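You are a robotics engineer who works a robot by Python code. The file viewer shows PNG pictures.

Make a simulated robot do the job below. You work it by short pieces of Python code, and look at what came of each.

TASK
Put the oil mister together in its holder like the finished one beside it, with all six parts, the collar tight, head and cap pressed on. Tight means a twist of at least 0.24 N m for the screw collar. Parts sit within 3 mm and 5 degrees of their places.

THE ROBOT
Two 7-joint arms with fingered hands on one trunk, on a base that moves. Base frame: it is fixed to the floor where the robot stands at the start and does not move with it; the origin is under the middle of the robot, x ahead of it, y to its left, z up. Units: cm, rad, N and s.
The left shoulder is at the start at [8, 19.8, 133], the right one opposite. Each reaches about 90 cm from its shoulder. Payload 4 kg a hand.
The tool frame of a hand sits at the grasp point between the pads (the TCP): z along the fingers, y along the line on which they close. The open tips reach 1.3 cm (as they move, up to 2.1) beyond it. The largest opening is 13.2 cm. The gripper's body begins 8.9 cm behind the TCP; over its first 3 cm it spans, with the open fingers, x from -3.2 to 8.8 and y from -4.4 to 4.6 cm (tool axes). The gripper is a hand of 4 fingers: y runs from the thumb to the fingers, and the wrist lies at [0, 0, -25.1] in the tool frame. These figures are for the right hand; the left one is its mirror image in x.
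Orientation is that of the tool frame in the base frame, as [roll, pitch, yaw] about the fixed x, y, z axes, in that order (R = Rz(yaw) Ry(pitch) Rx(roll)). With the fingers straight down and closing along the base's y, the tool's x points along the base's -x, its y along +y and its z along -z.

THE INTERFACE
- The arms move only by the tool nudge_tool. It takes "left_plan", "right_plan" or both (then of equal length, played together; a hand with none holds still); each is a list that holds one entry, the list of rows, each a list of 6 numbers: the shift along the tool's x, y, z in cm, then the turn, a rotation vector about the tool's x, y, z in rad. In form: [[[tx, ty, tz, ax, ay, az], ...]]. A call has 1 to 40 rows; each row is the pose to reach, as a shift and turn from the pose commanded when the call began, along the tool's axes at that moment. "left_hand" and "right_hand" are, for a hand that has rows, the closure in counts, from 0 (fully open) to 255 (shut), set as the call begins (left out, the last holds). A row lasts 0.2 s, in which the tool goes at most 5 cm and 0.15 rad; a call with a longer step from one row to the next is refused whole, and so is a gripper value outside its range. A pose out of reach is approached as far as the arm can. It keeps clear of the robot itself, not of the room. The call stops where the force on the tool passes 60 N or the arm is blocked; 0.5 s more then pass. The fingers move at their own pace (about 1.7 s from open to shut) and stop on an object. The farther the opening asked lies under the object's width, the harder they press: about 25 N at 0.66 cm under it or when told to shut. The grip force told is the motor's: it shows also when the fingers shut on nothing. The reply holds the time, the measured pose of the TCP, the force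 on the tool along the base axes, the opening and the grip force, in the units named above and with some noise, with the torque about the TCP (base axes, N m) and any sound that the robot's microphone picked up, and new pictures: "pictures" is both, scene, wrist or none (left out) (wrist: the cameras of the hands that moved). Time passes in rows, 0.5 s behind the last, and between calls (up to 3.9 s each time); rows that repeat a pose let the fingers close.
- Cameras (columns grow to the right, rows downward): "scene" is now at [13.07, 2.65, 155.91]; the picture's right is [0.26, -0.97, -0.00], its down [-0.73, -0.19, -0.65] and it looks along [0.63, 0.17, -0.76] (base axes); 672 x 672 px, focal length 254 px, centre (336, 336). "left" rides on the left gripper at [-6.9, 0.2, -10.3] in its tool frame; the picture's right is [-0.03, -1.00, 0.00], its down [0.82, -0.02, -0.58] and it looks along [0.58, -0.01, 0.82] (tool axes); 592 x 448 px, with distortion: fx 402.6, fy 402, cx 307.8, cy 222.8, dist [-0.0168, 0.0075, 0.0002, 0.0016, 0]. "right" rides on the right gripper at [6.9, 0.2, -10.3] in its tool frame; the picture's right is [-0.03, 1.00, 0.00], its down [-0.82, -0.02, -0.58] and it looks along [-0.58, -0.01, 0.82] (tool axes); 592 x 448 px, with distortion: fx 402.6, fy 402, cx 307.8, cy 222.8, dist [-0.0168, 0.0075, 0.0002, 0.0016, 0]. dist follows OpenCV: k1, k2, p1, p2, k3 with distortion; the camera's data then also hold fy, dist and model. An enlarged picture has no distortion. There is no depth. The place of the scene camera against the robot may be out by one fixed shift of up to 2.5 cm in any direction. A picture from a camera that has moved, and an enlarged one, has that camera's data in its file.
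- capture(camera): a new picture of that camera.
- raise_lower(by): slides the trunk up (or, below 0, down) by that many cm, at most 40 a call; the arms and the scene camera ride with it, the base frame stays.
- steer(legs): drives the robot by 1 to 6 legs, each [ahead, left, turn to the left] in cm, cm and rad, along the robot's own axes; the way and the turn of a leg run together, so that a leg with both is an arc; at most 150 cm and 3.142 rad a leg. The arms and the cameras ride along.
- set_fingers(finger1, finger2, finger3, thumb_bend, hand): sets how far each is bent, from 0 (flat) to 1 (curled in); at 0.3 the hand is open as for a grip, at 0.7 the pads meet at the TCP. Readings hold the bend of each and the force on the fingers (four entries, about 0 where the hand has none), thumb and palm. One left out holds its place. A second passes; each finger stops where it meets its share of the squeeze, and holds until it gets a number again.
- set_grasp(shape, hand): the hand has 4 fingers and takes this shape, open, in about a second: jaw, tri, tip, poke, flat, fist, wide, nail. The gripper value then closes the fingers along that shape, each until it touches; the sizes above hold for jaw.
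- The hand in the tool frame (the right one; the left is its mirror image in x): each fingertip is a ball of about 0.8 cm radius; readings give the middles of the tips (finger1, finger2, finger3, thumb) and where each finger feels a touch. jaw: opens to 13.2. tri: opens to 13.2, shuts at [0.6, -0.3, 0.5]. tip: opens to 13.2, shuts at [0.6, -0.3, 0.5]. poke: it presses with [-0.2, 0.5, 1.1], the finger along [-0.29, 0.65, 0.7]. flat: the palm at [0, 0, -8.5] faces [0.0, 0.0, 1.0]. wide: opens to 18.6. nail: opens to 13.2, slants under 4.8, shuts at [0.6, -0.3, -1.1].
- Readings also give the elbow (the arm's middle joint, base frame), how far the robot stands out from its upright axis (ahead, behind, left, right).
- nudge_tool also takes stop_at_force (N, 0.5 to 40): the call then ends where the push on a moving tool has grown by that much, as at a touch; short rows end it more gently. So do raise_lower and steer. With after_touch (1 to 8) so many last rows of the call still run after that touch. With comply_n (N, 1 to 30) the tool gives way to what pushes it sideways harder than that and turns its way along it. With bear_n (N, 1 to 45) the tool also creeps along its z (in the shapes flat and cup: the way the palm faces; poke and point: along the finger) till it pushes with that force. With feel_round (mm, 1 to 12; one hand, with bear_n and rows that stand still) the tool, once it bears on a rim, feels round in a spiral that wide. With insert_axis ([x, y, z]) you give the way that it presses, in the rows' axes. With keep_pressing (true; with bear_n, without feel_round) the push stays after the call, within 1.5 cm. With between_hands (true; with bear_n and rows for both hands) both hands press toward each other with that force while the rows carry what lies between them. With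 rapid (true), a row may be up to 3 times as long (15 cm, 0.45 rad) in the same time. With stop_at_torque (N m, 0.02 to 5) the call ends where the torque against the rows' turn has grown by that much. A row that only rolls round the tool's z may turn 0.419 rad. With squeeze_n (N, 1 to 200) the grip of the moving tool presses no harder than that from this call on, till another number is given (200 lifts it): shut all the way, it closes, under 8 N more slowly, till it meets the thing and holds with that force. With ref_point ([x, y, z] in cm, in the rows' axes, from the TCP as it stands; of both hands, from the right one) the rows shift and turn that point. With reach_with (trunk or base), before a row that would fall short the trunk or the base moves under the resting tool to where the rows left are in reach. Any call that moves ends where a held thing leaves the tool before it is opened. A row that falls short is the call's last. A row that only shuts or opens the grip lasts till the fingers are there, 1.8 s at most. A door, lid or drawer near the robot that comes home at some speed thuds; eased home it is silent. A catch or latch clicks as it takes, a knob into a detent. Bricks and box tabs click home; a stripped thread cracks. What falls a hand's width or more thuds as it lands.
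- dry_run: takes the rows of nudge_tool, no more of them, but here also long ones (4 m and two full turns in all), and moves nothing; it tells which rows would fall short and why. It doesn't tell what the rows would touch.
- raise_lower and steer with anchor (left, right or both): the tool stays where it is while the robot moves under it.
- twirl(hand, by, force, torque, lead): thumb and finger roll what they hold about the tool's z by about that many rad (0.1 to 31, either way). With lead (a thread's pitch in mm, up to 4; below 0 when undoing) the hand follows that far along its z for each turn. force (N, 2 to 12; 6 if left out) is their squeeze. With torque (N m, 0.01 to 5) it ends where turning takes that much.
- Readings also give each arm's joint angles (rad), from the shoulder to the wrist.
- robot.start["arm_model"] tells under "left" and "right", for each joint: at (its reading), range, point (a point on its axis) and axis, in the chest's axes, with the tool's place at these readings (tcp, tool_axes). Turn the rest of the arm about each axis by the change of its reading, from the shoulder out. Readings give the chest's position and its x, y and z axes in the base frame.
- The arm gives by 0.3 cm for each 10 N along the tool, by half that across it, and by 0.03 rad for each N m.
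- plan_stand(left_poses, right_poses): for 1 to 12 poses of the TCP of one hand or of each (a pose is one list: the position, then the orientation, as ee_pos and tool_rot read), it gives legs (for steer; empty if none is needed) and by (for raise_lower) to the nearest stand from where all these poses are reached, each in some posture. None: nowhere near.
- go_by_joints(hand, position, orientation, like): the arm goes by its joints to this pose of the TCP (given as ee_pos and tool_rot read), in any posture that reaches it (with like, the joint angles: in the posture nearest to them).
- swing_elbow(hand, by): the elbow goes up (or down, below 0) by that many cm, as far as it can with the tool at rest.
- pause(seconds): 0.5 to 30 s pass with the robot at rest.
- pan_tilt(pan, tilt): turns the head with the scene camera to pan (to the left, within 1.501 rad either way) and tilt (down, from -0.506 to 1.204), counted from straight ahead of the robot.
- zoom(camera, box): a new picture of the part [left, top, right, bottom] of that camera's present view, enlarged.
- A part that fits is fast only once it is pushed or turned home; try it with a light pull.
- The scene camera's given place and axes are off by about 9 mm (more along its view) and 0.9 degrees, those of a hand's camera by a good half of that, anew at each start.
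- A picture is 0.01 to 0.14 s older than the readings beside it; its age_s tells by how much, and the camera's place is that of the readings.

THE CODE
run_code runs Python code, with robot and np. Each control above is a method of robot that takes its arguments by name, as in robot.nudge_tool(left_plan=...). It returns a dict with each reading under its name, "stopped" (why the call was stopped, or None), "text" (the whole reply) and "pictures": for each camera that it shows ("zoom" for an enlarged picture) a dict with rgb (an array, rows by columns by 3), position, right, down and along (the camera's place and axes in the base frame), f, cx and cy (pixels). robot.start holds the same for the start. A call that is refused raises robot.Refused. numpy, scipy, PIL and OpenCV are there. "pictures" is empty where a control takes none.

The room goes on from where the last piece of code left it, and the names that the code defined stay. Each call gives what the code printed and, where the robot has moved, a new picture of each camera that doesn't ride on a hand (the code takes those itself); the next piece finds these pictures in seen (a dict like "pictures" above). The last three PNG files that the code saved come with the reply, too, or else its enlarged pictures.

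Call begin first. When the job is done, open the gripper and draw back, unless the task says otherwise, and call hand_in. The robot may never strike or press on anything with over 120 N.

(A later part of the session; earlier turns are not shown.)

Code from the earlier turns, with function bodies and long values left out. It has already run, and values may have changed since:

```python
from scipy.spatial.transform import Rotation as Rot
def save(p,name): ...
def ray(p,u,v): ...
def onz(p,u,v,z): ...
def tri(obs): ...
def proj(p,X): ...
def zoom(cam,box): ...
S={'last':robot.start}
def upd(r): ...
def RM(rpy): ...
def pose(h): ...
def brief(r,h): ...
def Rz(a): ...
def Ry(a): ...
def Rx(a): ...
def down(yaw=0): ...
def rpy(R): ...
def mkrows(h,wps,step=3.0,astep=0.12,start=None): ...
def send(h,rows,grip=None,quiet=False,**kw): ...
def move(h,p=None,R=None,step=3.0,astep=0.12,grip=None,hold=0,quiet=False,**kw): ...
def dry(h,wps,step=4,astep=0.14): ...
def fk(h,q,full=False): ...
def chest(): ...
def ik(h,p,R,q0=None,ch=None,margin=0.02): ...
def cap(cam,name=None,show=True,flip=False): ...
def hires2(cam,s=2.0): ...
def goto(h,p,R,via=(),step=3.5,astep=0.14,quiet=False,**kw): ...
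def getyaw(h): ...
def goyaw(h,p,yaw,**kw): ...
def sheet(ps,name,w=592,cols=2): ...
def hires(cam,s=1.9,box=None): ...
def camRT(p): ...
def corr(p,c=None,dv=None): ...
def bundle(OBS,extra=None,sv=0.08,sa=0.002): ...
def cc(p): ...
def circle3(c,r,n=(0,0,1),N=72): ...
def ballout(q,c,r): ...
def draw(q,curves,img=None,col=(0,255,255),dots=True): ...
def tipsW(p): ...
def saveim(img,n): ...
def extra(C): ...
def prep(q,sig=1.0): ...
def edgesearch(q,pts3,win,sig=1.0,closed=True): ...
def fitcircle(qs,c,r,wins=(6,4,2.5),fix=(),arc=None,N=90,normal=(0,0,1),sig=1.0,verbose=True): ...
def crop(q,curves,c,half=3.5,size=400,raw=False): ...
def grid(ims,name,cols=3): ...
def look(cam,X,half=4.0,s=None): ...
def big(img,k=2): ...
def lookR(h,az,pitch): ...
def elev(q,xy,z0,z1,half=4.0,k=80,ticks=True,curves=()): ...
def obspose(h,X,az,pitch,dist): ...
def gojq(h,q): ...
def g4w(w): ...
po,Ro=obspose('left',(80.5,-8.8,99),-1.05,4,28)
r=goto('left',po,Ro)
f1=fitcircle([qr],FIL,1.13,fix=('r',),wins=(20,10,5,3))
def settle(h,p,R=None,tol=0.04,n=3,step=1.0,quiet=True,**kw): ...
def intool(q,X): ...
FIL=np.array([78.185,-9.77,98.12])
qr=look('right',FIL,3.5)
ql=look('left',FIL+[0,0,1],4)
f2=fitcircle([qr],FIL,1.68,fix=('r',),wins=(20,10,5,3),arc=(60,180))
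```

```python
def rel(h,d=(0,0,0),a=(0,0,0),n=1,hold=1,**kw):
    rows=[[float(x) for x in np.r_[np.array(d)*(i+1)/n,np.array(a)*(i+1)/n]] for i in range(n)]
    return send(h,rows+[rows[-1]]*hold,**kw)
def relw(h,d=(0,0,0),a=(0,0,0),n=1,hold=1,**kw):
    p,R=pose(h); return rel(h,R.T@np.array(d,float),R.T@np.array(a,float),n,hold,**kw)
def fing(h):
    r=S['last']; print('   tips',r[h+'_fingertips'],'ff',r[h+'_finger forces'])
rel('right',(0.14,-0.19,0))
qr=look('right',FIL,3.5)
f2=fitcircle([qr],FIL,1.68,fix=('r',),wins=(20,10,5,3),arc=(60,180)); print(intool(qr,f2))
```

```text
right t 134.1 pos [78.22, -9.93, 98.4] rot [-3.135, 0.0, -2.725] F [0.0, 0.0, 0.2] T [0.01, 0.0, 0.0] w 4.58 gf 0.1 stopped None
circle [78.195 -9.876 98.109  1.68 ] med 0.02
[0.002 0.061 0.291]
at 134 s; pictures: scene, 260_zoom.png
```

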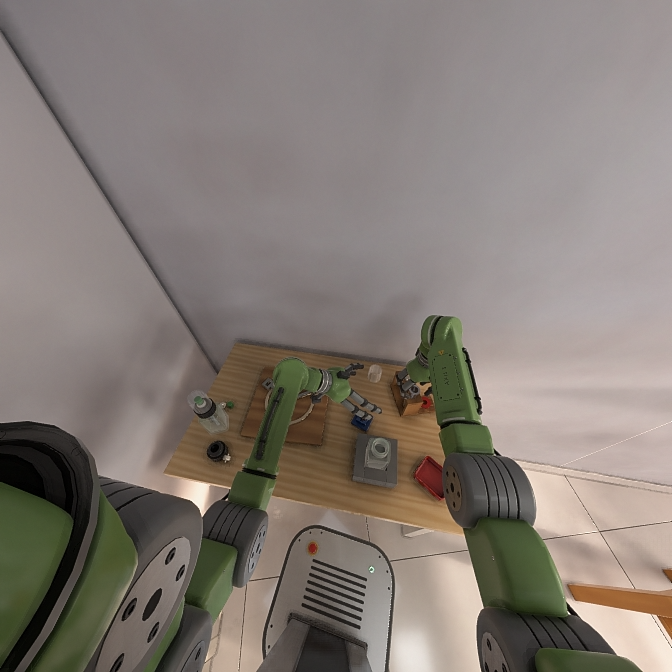

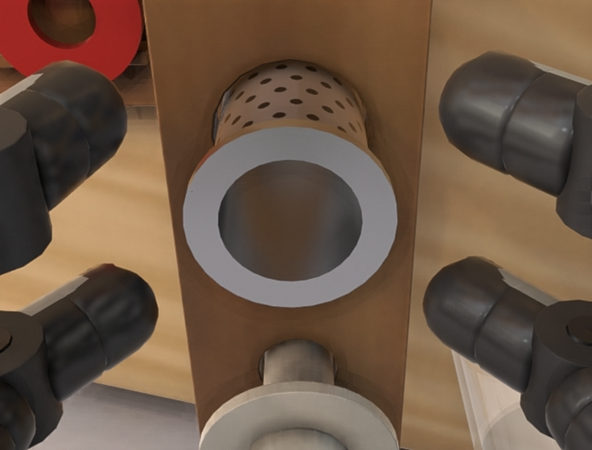

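```python
r=send('right',[[0]*6]*10,grip=255,squeeze_n=7); fing('right')
r=upd(robot.pause(seconds=1.0)); brief(r,'right'); fing('right')
qr=look('right',FIL,3.5); ql=look('left',FIL+[0,0,-2],6)
f2=fitcircle([qr],FIL,1.13,fix=('r',),wins=(20,10,5,3)); print(intool(qr,f2))
saveim(big(draw(qr,[circle3(f2[:3],f2[3])])),'a.png')
saveim(elev(ql,FIL,90,102,5,70),'b.png')
```

```text
right t 137.7 pos [78.21, -9.91, 98.4] rot [-3.135, 0.0, -2.725] F [-0.8, 1.0, -0.8] T [0.02, -0.01, 0.0] w 1.17 gf 7.5 stopped None
   tips [[1.84, 0.93, 0.47], [-1.85, 1.08, 0.37], [-1.74, -1.3, 0.49], [1.96, -1.2, 0.39]] ff [11.6, 7.6, 10.9, 0.1, 6.3, 0.1]
right t 138.7 pos [78.22, -9.91, 98.4] rot [-3.135, 0.0, -2.725] F [-0.3, 1.2, -0.2] T [0.01, 0.02, 0.0] w 1.17 gf 6.4 stopped None
   tips [[1.84, 0.93, 0.47], [-1.85, 1.08, 0.37], [-1.74, -1.3, 0.49], [1.96, -1.2, 0.39]] ff [11.6, 7.6, 11.0, 0.0, 6.3, 0.1]
circle [ 78.33  -10.059  98.126   1.13 ] med 0.37
[-0.04  -0.178  0.275]
elev: right dir [-0.905 -0.425] cam [ 66.436  15.244 101.403] k 70 centre px 350 top z 102
at 139 s; pictures: scene, a.png, b.png
```

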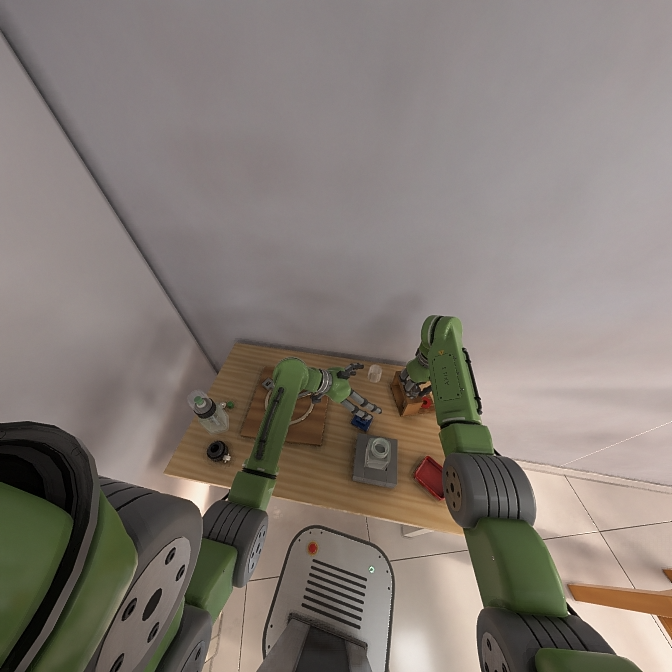

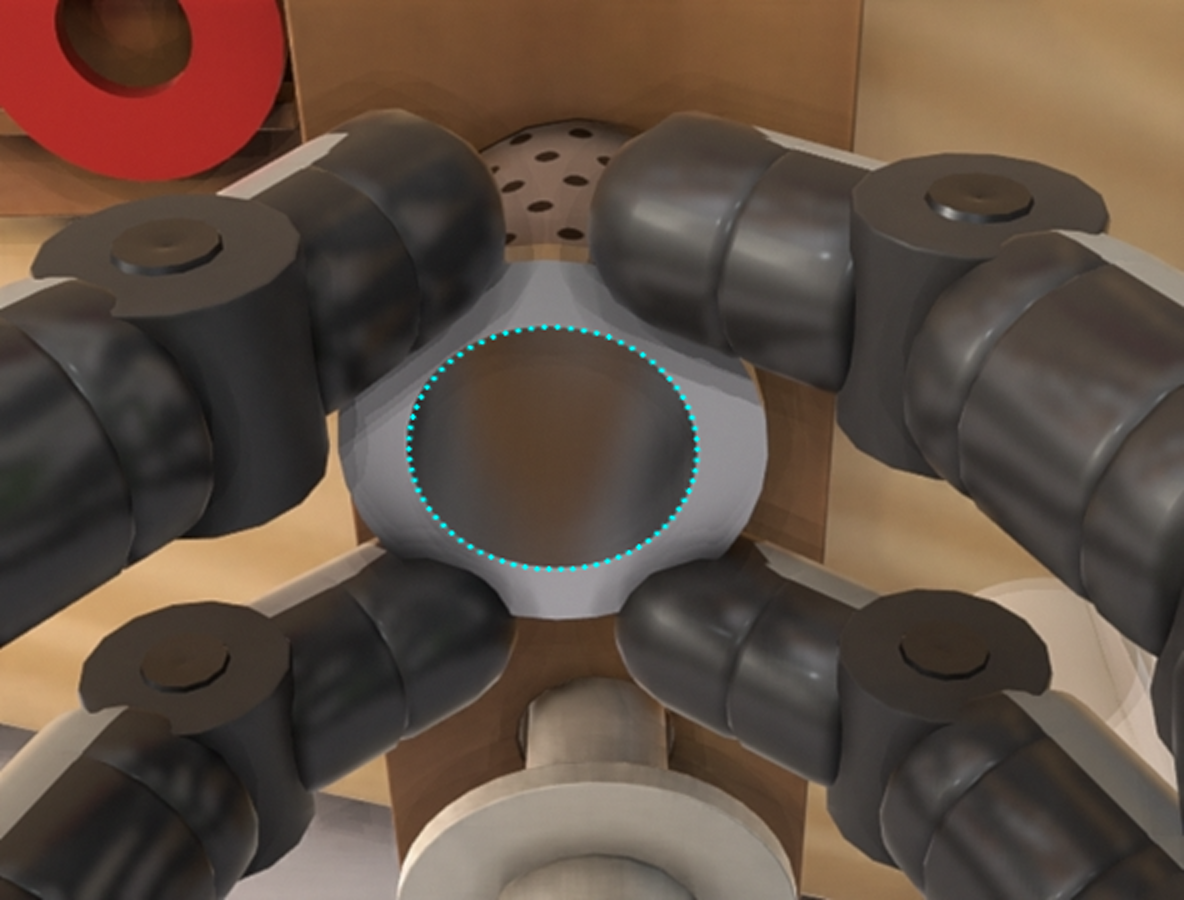

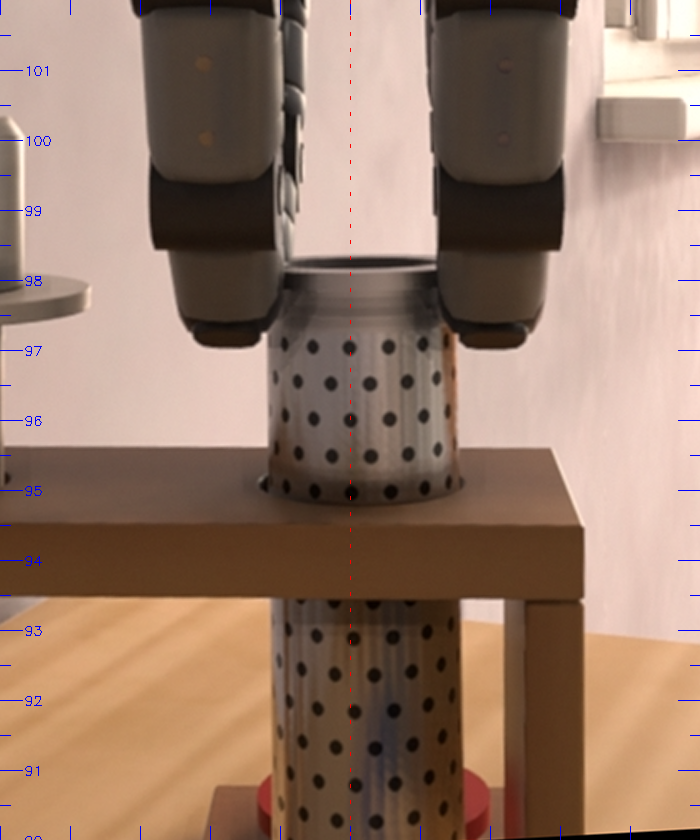

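```python
r=relw('right',(0,0,3),n=6,stop_at_force=5); fing('right')
if not r['stopped']:
    r=relw('right',(0,0,8.5),n=12,stop_at_force=5); fing('right')
ql=look('left',FIL+[0,0,4],9)
saveim(elev(ql,FIL,94,112,6,50),'b.png')
qr=look('right',pose('right')[0]-[0,0,3],5); saveim(big(qr['rgb']),'a.png')
```

```text
right t 140.3 pos [78.18, -9.91, 101.36] rot [-3.135, 0.002, -2.725] F [0.3, 0.3, -0.5] T [-0.02, -0.01, 0.04] w 1.17 gf 6.6 stopped None
   tips [[1.84, 0.93, 0.47], [-1.81, 0.95, 0.39], [-1.74, -1.3, 0.49], [1.96, -1.2, 0.39]] ff [11.1, 7.9, 11.0, 0.0, 7.3, 0.1]
right t 144.1 pos [78.24, -9.76, 109.89] rot [-3.136, 0.0, -2.73] F [0.3, 0.3, -0.9] T [-0.03, 0.0, 0.01] w 1.17 gf 6.5 stopped None
   tips [[1.84, 0.93, 0.47], [-1.81, 0.95, 0.39], [-1.74, -1.3, 0.49], [1.96, -1.2, 0.39]] ff [11.2, 8.0, 11.1, 0.0, 7.4, 0.0]
elev: right dir [-0.905 -0.425] cam [ 66.426  15.244 101.403] k 50 centre px 300 top z 112
at 144 s; pictures: scene, b.png, a.png
```

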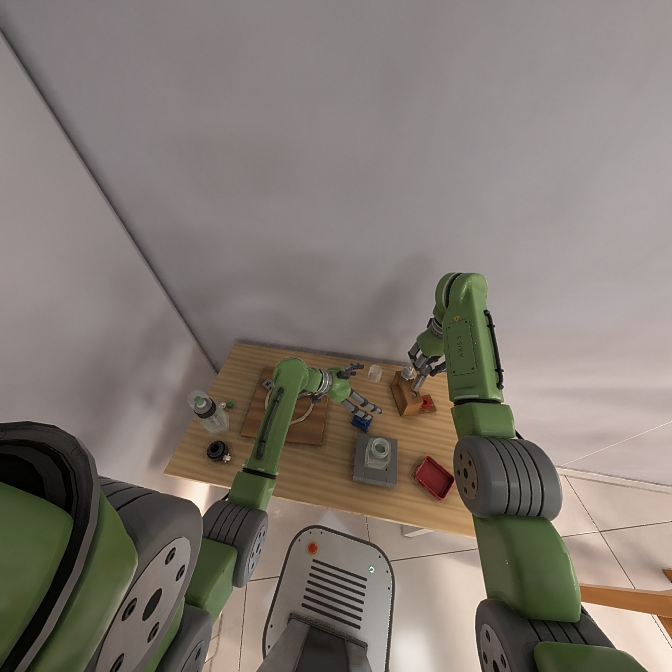

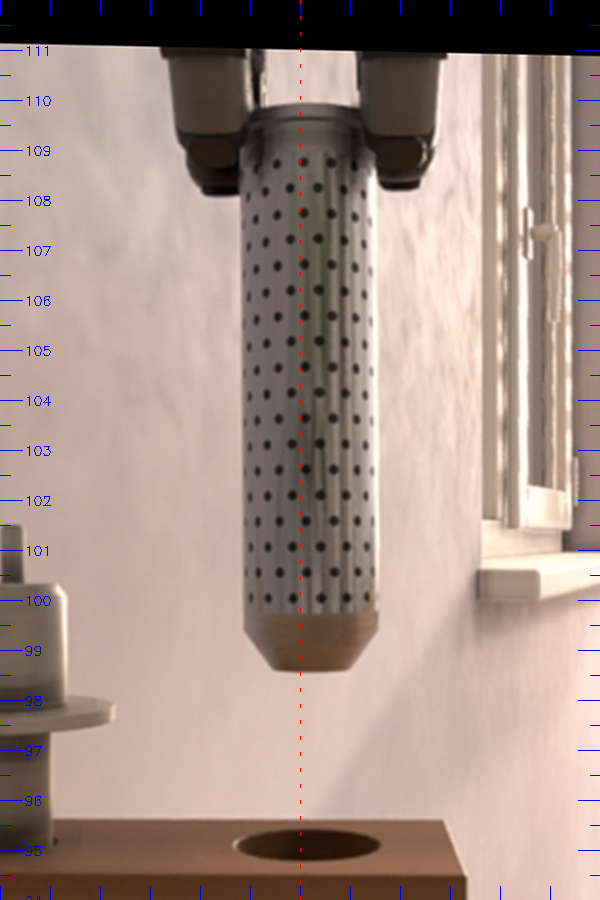

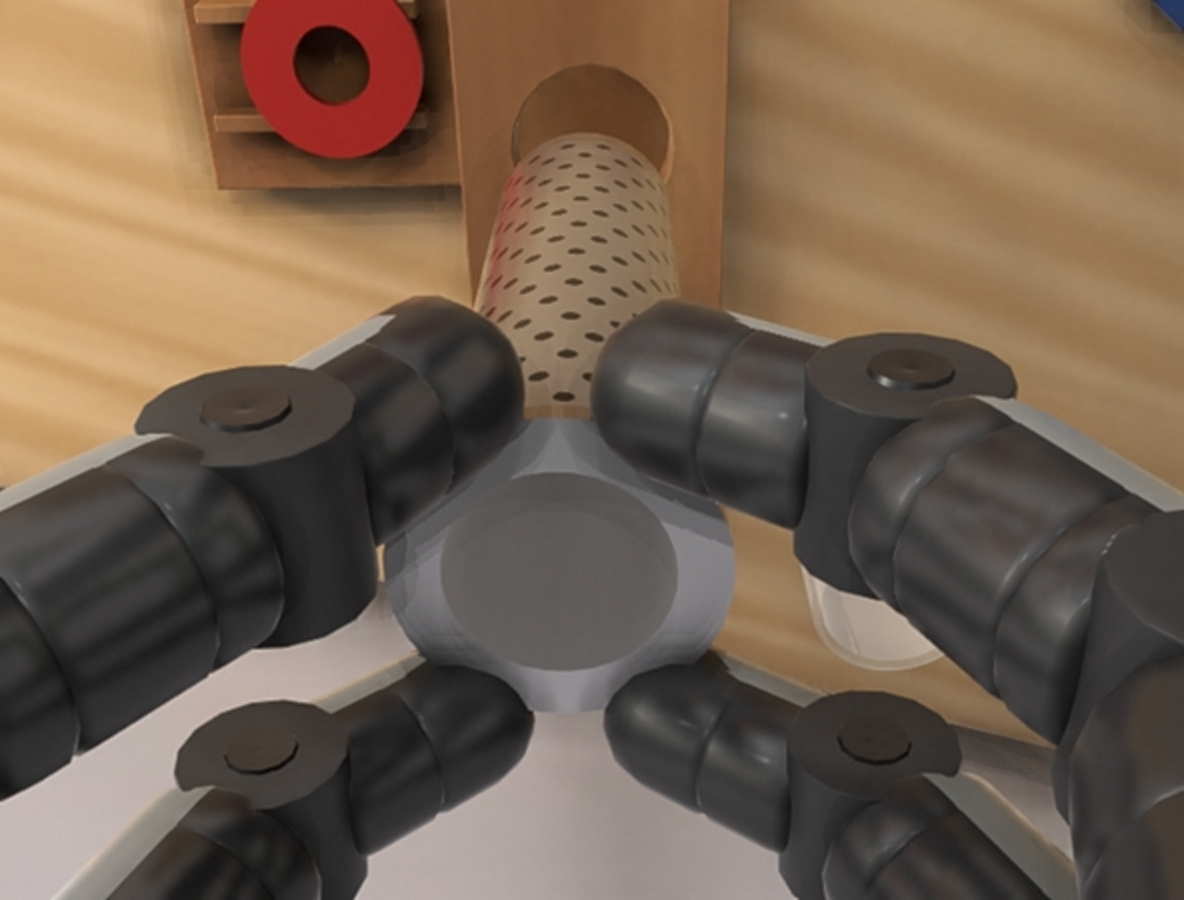

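```python
r=relw('right',(0,0,4.6),n=4)
r=goto('left',(71,14,105),lookR('left',-1.0,6))
r=upd(robot.steer(legs=[[-21.3,0,0]])); brief(r,'right'); brief(r,'left'); print(r['robot x, y, heading'])
r=upd(robot.pause(seconds=1.0))
BOT=np.array([58.245,-2.34,100.55])
r=goto('right',BOT+[0,0,13.8],down(0.55),step=1.5)
po,Ro=obspose('left',BOT+[0,0,3.5],-1.02,3,26); print(po)
r=goto('left',po,Ro)
upd(robot.pause(seconds=0.5))
ql=look('left',BOT+[0,0,5],8)
saveim(elev(ql,BOT,97,115,5,55),'b.png')
qr=look('right',BOT+[0,0,3],4); saveim(big(qr['rgb']),'a.png')
```

```text
right t 145.3 pos [78.4, -9.97, 114.59] rot [-3.136, 0.0, -2.73] F [-0.1, -0.2, 0.2] T [0.02, 0.01, -0.01] w 1.17 gf 6.7 stopped None
left t 146.7 pos [70.98, 14.16, 104.9] rot [-3.135, -0.855, -1.006] F [0.5, 0.3, 0.5] T [0.0, -0.01, -0.03] w 13.13 gf 0.1 stopped None
right t 148.9 pos [56.65, -9.88, 114.64] rot [-3.136, 0.004, -2.727] F [-0.4, -0.7, 0.4] T [-0.04, 0.02, 0.02] w 1.17 gf 6.9 stopped None
left t 148.9 pos [49.55, 14.07, 104.96] rot [-3.13, -0.856, -1.009] F [-0.6, 0.4, 0.4] T [0.01, 0.02, -0.03] w 13.13 gf 0.0 stopped None
[-0.5, -0.14, 0.001]
right t 152.1 pos [58.04, -2.37, 114.43] rot [-3.142, 0.001, -2.591] F [0.0, -0.2, -0.3] T [0.01, -0.04, 0.0] w 1.17 gf 6.5 stopped None
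[ 51.298   9.353 104.507]
left t 153.1 pos [51.32, 9.44, 104.59] rot [-3.137, -0.909, -1.019] F [-0.8, -0.5, 0.4] T [-0.03, -0.02, -0.01] w 13.13 gf 0.0 stopped None
elev: right dir [-0.852 -0.523] cam [ 44.656  19.784 105.883] k 55 centre px 275 top z 115
at 154 s; pictures: scene, b.png, a.png
```

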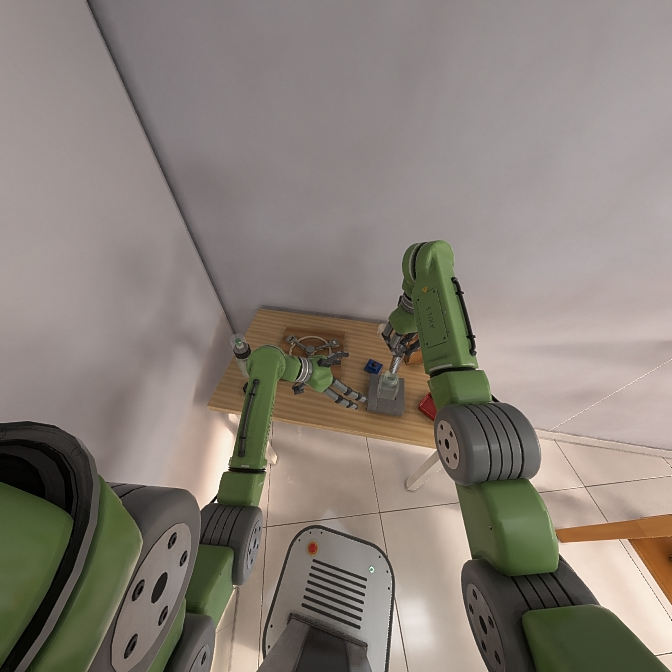

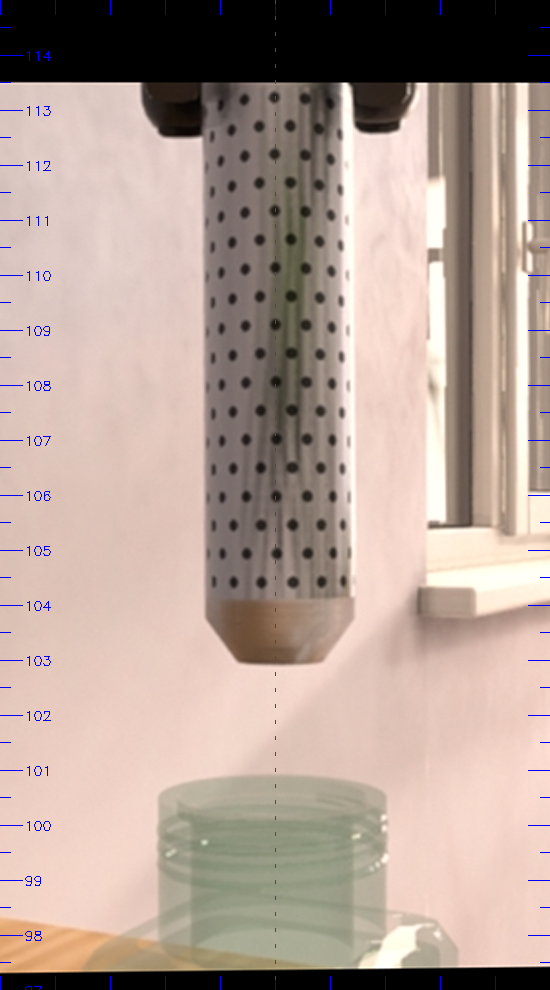

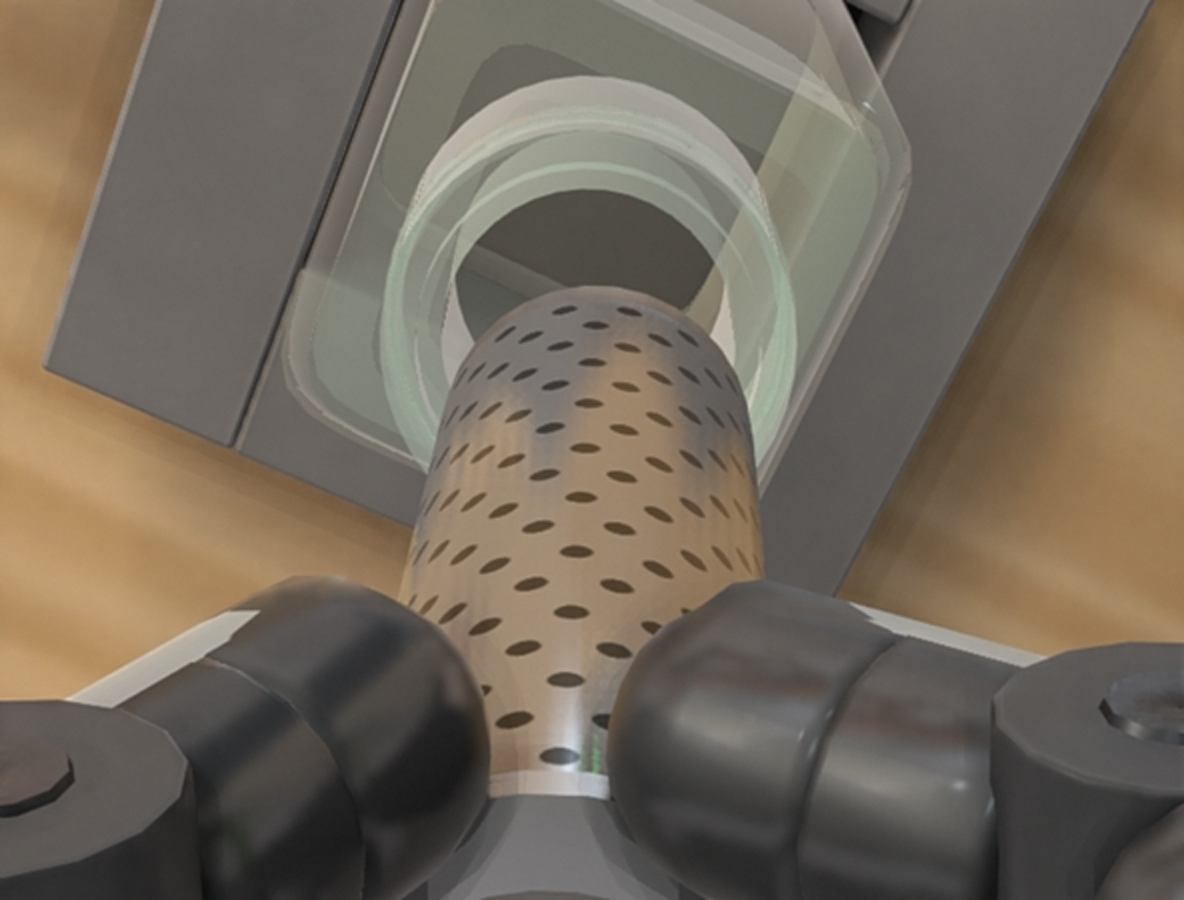

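```python
def bottle_fit(q,c0=None):
    c0=np.array([58.245,-2.34,100.25]) if c0 is None else c0
    return fitcircle([q],c0,1.49,fix=('r','z'),wins=(14,8,4,3),arc=(0,55),N=180)
b=bottle_fit(qr); print('bore in tool',intool(qr,b))
c0=qr['tcp']+qr['R']@np.array([0,0,10.45])
e=fitcircle([qr],c0,1.35,fix=('r','z'),wins=(14,8,4,3),arc=(0,70),N=180); print('strainer end in tool',intool(qr,e))
saveim(big(draw(qr,[circle3(b[:3],b[3]),circle3(e[:3],e[3]),circle3([b[0],b[1],100.55],2.08)])),'a.png')
```

```text
circle [ 58.273  -2.401 100.25    1.49 ] med 0.01
bore in tool [-0.167 -0.118 14.19 ]
circle [ 58.041  -2.42  103.99    1.35 ] med 0.02
strainer end in tool [ 0.037 -0.012 10.45 ]
at 154 s; pictures: a.png
```

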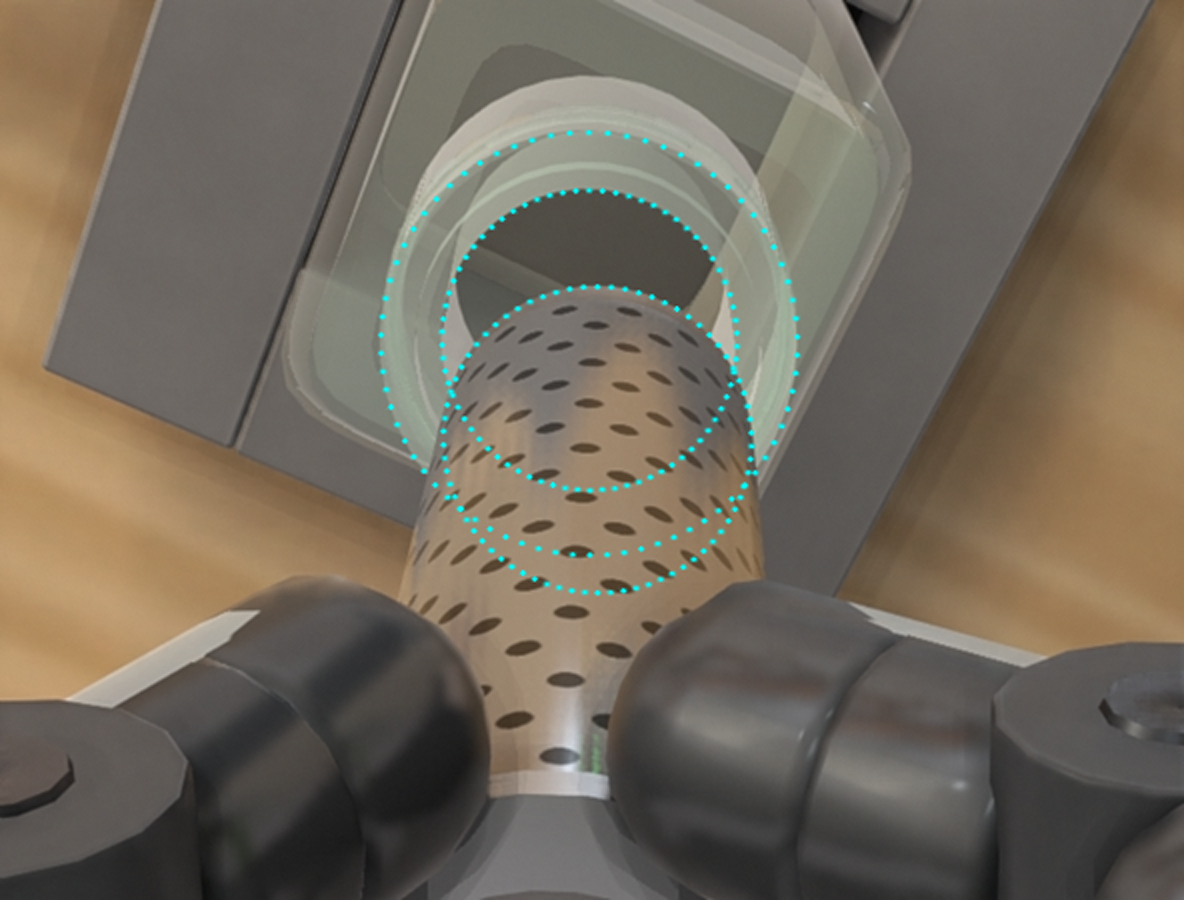

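```python
r=rel('right',(-0.18,-0.11,2.0),(0.017,-0.005,0),n=4,ref_point=[0,0,10.5],stop_at_force=3)
ql=look('left',BOT+[0,0,3],6)
qr=look('right',BOT+[0,0,1],3.5)
b=bottle_fit(qr); print('bore in tool',intool(qr,b))
saveim(big(draw(qr,[circle3(b[:3],b[3])])),'a.png')
saveim(elev(ql,BOT,97,110,4,70),'b.png')
```

```text
right t 154.9 pos [58.35, -2.1, 112.5] rot [-3.13, 0.002, -2.595] F [-0.3, 0.0, 0.2] T [0.0, 0.04, -0.02] w 1.17 gf 7.1 stopped None
circle [ 58.226  -2.339 100.25    1.49 ] med 0.01
bore in tool [ 0.254  0.002 12.25 ]
elev: right dir [-0.852 -0.523] cam [ 44.646  19.794 105.883] k 70 centre px 280 top z 110
at 155 s; pictures: scene, a.png, b.png
```

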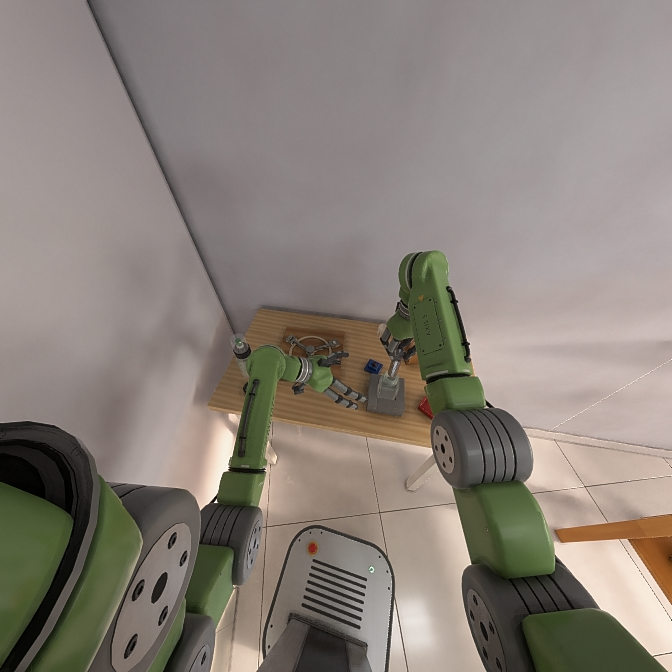

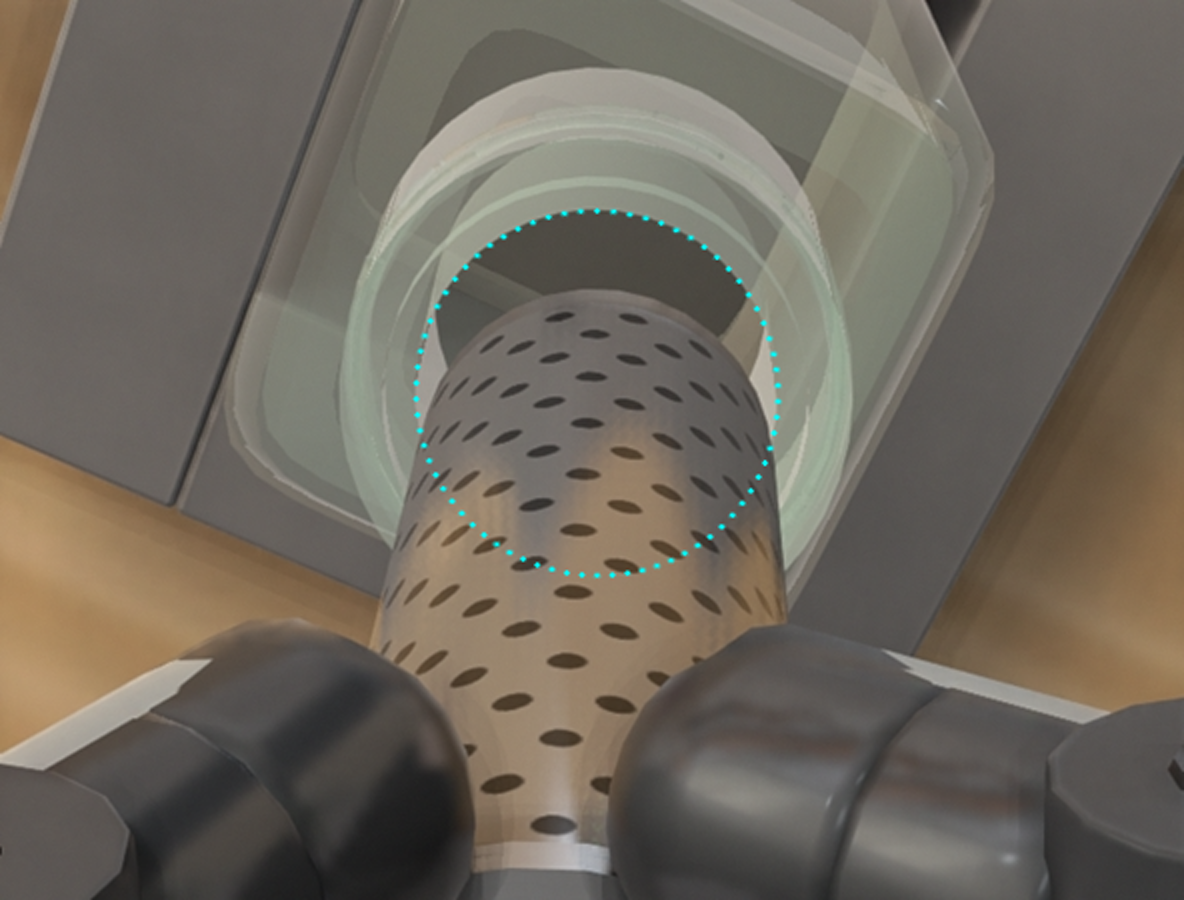

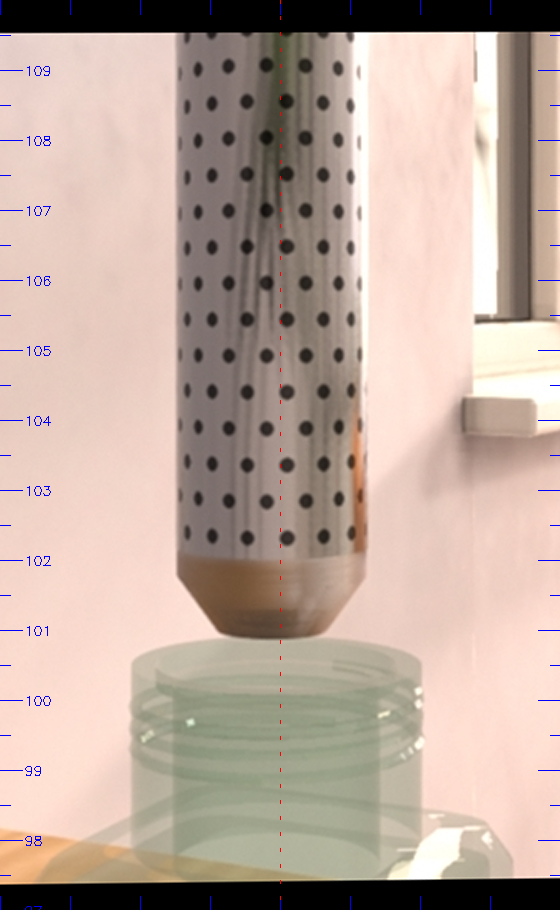

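```python
p_,R_=pose('right')
r=relw('right',R_[:,0]*0.1+[0,0,-2.5],n=6,stop_at_force=3)
if not r['stopped']: r=relw('right',[0,0,-4],n=8,stop_at_force=3)
ql=look('left',BOT+[0,0,2],5)
qr=look('right',BOT+[0,0,1],3.5)
saveim(big(qr['rgb']),'a.png')
saveim(elev(ql,BOT,97,108,4,80),'b.png')
```

```text
right t 156.5 pos [58.19, -2.2, 109.87] rot [-3.13, 0.002, -2.595] F [-0.5, -0.3, 0.5] T [-0.03, 0.0, 0.03] w 1.17 gf 7.1 stopped None
right t 158.5 pos [58.16, -2.14, 105.94] rot [-3.13, 0.002, -2.595] F [0.0, 0.2, -0.4] T [-0.02, 0.01, -0.01] w 1.17 gf 7.0 stopped None
elev: right dir [-0.852 -0.524] cam [ 44.636  19.794 105.883] k 80 centre px 320 top z 108
at 159 s; pictures: scene, a.png, b.png
```

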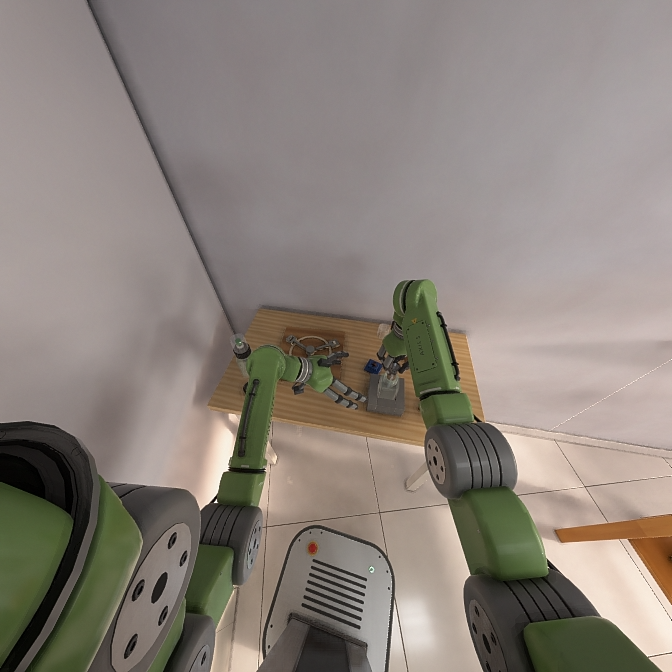

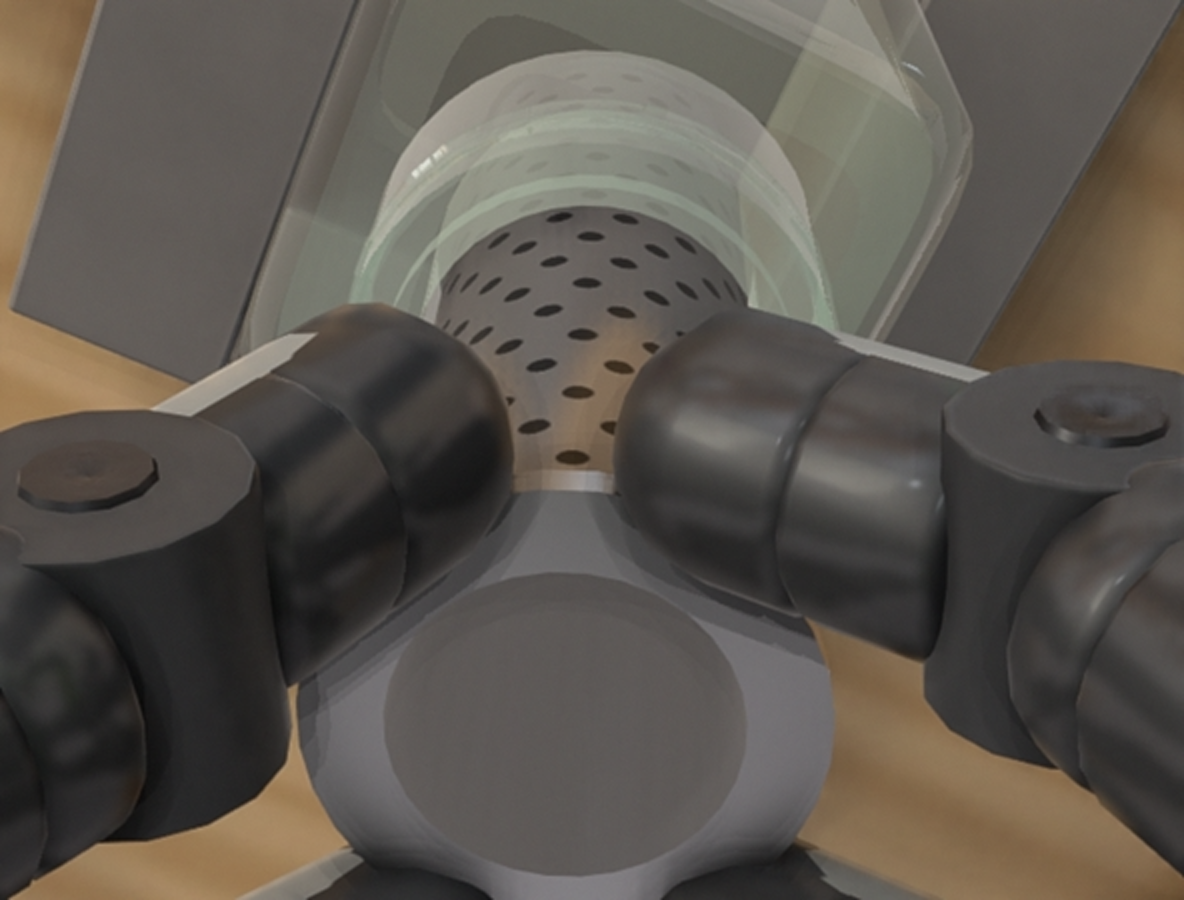

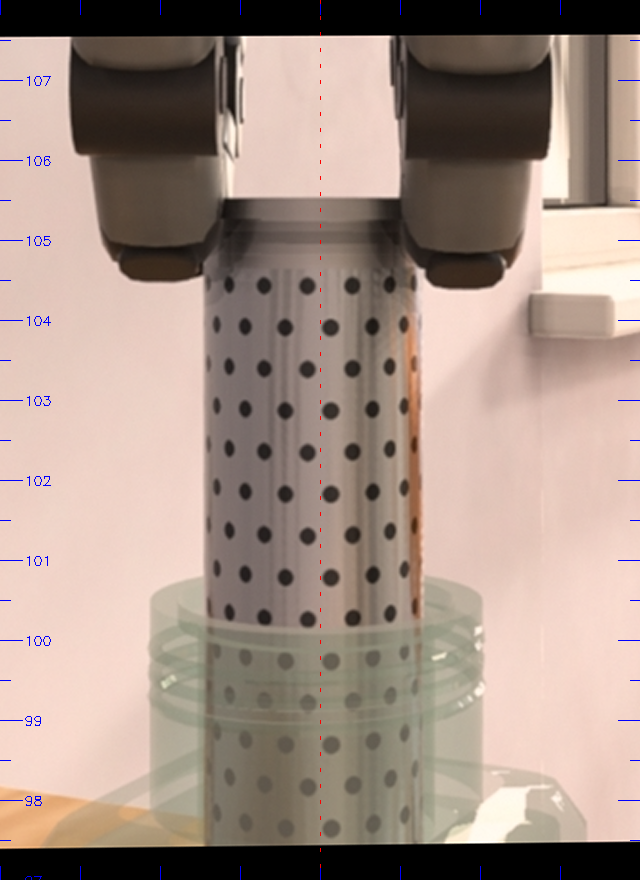

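```python
r=relw('right',[0,0,-3.85],n=10,stop_at_force=2.5)
ql=look('left',BOT+[0,0,1],3.2); i1=elev(ql,BOT,98,104,3.5,90)
r=send('right',[[0]*6]*5,grip=g4w(4.5))
ql=look('left',BOT+[0,0,1],3.2); i2=elev(ql,BOT,98,104,3.5,90)
r=relw('right',[0,0,3],n=4)
ql=look('left',BOT+[0,0,0],3.0); i3=elev(ql,BOT,98,104,3.5,90)
grid([i1,i2,i3],'b.png',2)
qr=look('right',BOT,3); saveim(big(qr['rgb']),'a.png')
```

```text
right t 160.9 pos [58.23, -2.26, 102.11] rot [-3.13, 0.002, -2.595] F [-0.7, -0.1, 0.0] T [0.0, 0.0, 0.0] w 1.18 gf 6.9 stopped None
elev: right dir [-0.852 -0.524] cam [ 44.636  19.794 105.883] k 90 centre px 315.0 top z 104
right t 162.7 pos [58.11, -2.17, 102.07] rot [-3.13, 0.004, -2.595] F [0.6, 0.4, 0.0] T [0.01, -0.02, 0.01] w 4.69 gf 0.1 stopped None
elev: right dir [-0.852 -0.524] cam [ 44.626  19.794 105.893] k 90 centre px 315.0 top z 104
right t 164.0 pos [58.2, -2.19, 105.11] rot [-3.13, 0.004, -2.595] F [0.5, -0.2, 0.1] T [0.01, 0.0, 0.03] w 4.69 gf 0.0 stopped None
elev: right dir [-0.852 -0.524] cam [ 44.616  19.794 105.893] k 90 centre px 315.0 top z 104
at 164 s; pictures: scene, b.png, a.png
```

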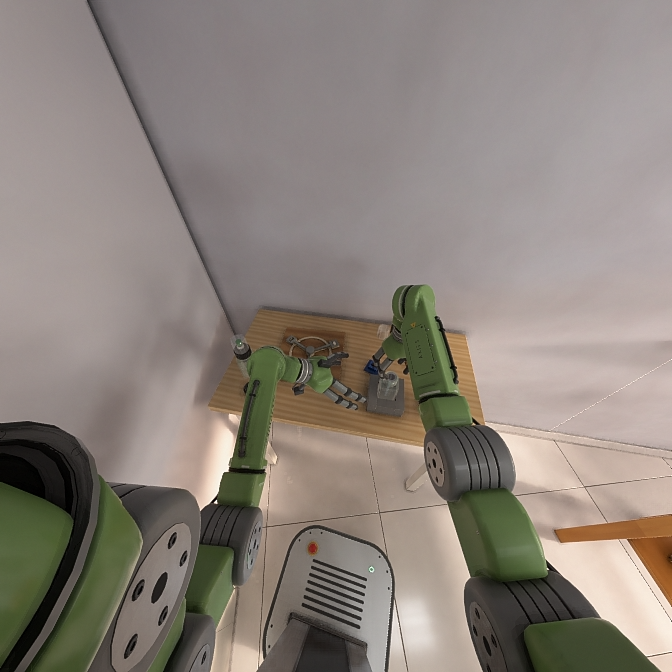

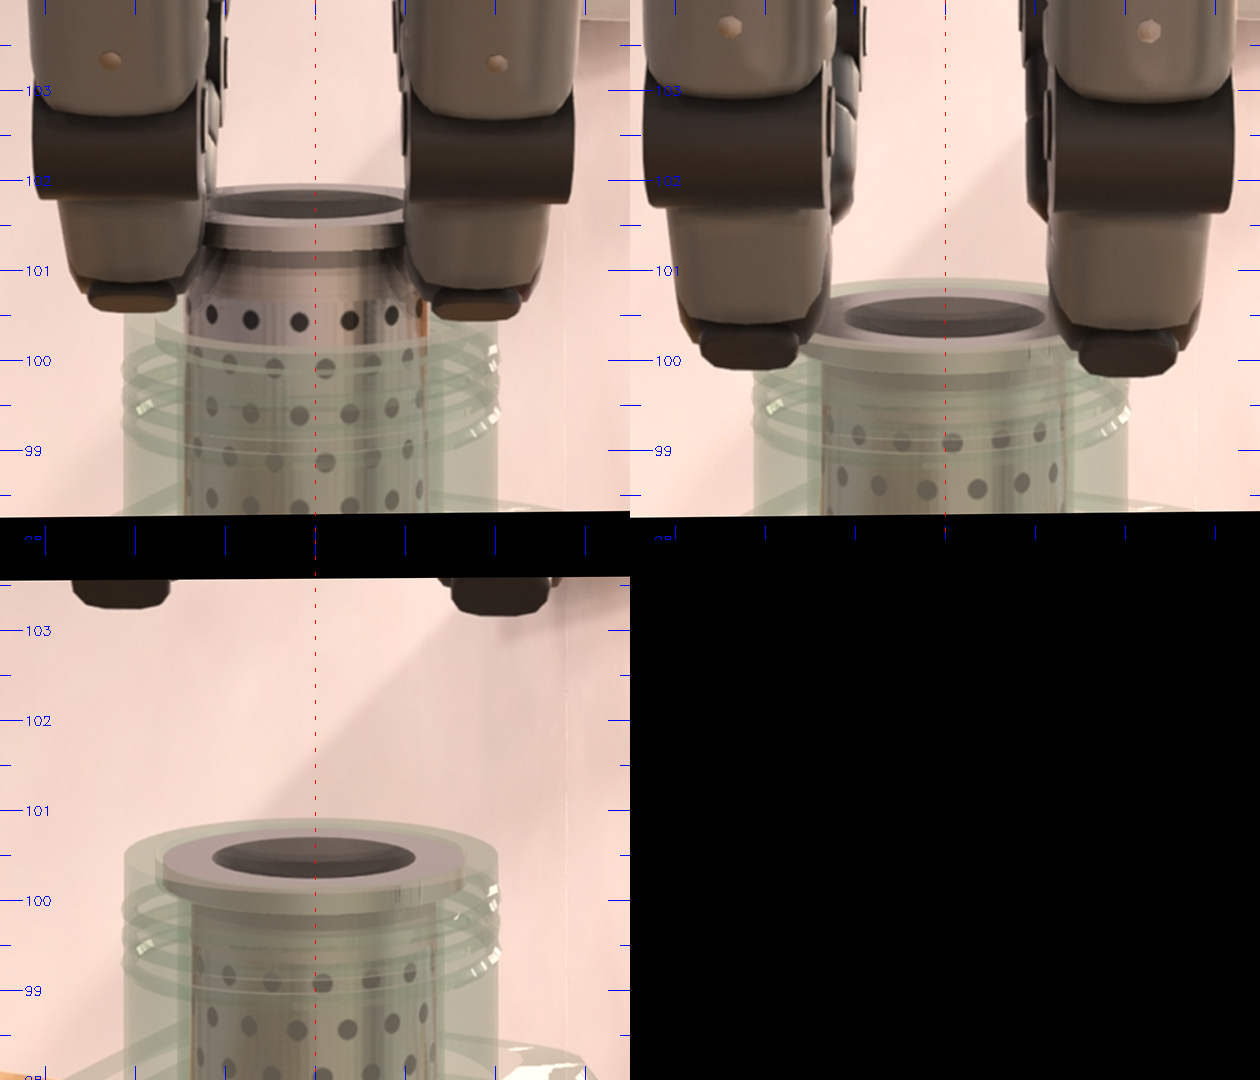

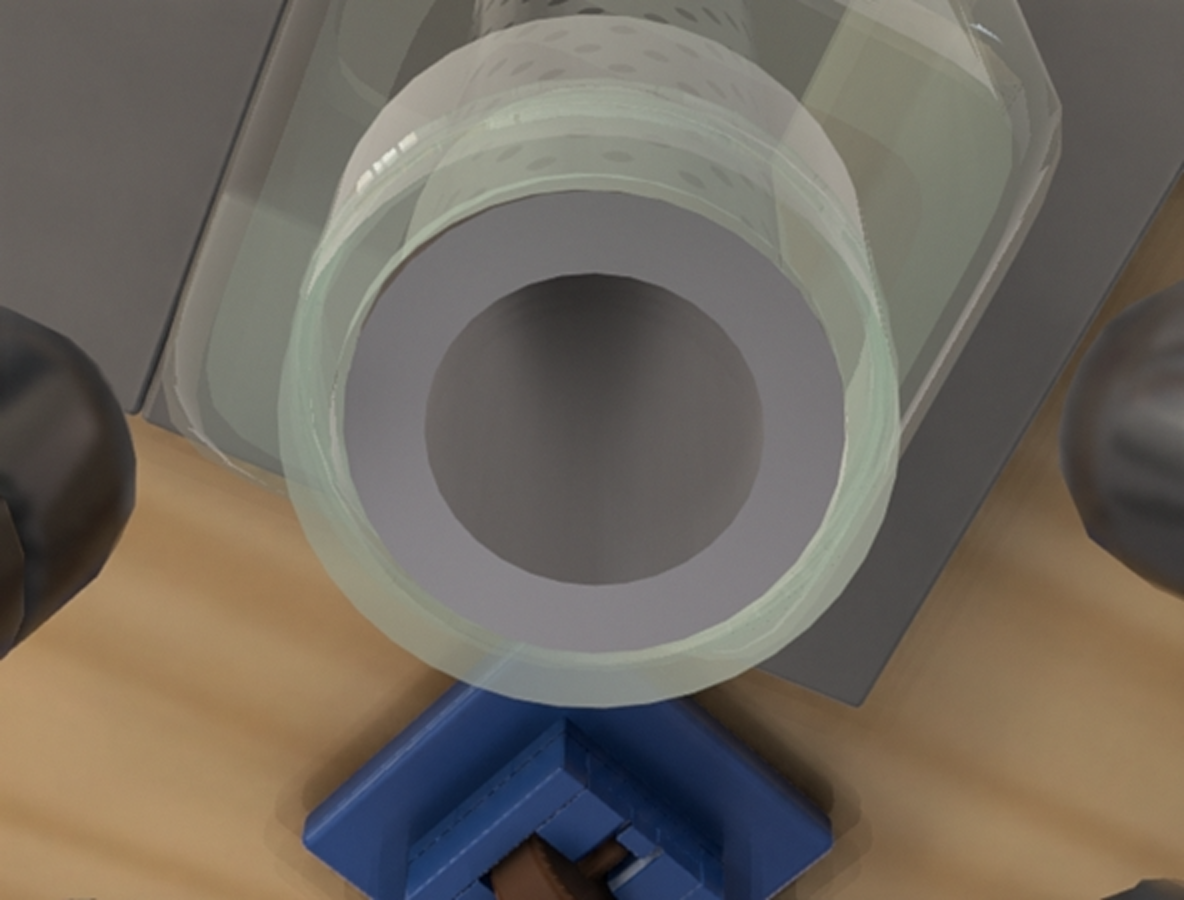

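```python
LPARK=((48,15,107),lookR('left',-1.0,8))
r=relw('right',[0,0,5],n=3)
r=goyaw('right',(58,-17,110),1.985)
r=goto('left',*LPARK)
r=upd(robot.steer(legs=[[21,0,0]])); brief(r,'right'); print(r['robot x, y, heading'])
upd(robot.pause(seconds=1.0))
GAS=np.array([80.42,-15.38,88.3])
r=goto('right',GAS+[0.3,-0.7,11],down(1.985))
r=send('right',[[0]*6]*3,grip=g4w(4.8))
qr=look('right',GAS,5)
g1=fitcircle([qr],GAS,0.85,fix=('r',),wins=(20,10,5,3),arc=(0,90)); 
g2=fitcircle([qr],g1[:3],2.07,fix=('r',),wins=(10,5,3),arc=(70,180)); print(intool(qr,g2))
saveim(big(draw(qr,[circle3(g1[:3],g1[3]),circle3(g2[:3],g2[3])])),'a.png')
```

```text
right t 164.9 pos [58.13, -2.18, 110.05] rot [-3.132, 0.008, -2.594] F [0.4, -0.1, -0.3] T [0.01, 0.02, -0.03] w 4.69 gf 0.0 stopped None
right t 168.5 pos [58.02, -16.99, 110.2] rot [3.14, -0.001, -1.153] F [0.0, -0.3, 0.3] T [0.03, 0.02, 0.02] w 4.69 gf 0.0 stopped None
left t 169.4 pos [48.09, 14.96, 107.0] rot [3.138, -0.825, -1.0] F [0.3, -0.4, -0.3] T [0.02, 0.0, 0.01] w 13.13 gf 0.1 stopped None
right t 171.8 pos [79.2, -16.79, 110.0] rot [3.136, 0.0, -1.147] F [0.0, 0.4, 0.1] T [0.0, 0.01, 0.0] w 4.69 gf 0.1 stopped None
[20.67, 0.06, 0.001]
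right t 174.6 pos [80.83, -16.14, 99.21] rot [3.14, 0.002, -1.158] F [0.0, 0.1, -0.6] T [-0.01, -0.02, 0.02] w 4.69 gf 0.1 stopped None
right t 175.4 pos [80.8, -16.14, 99.21] rot [3.14, 0.002, -1.158] F [0.6, 0.5, -1.0] T [-0.01, 0.0, 0.0] w 4.83 gf 0.0 stopped None
circle [ 80.382 -15.519  88.526   0.85 ] med 0.02
circle [ 80.307 -15.33   87.972   2.07 ] med 0.01
[-0.917  0.108 11.24 ]
at 175 s; pictures: scene, a.png
```

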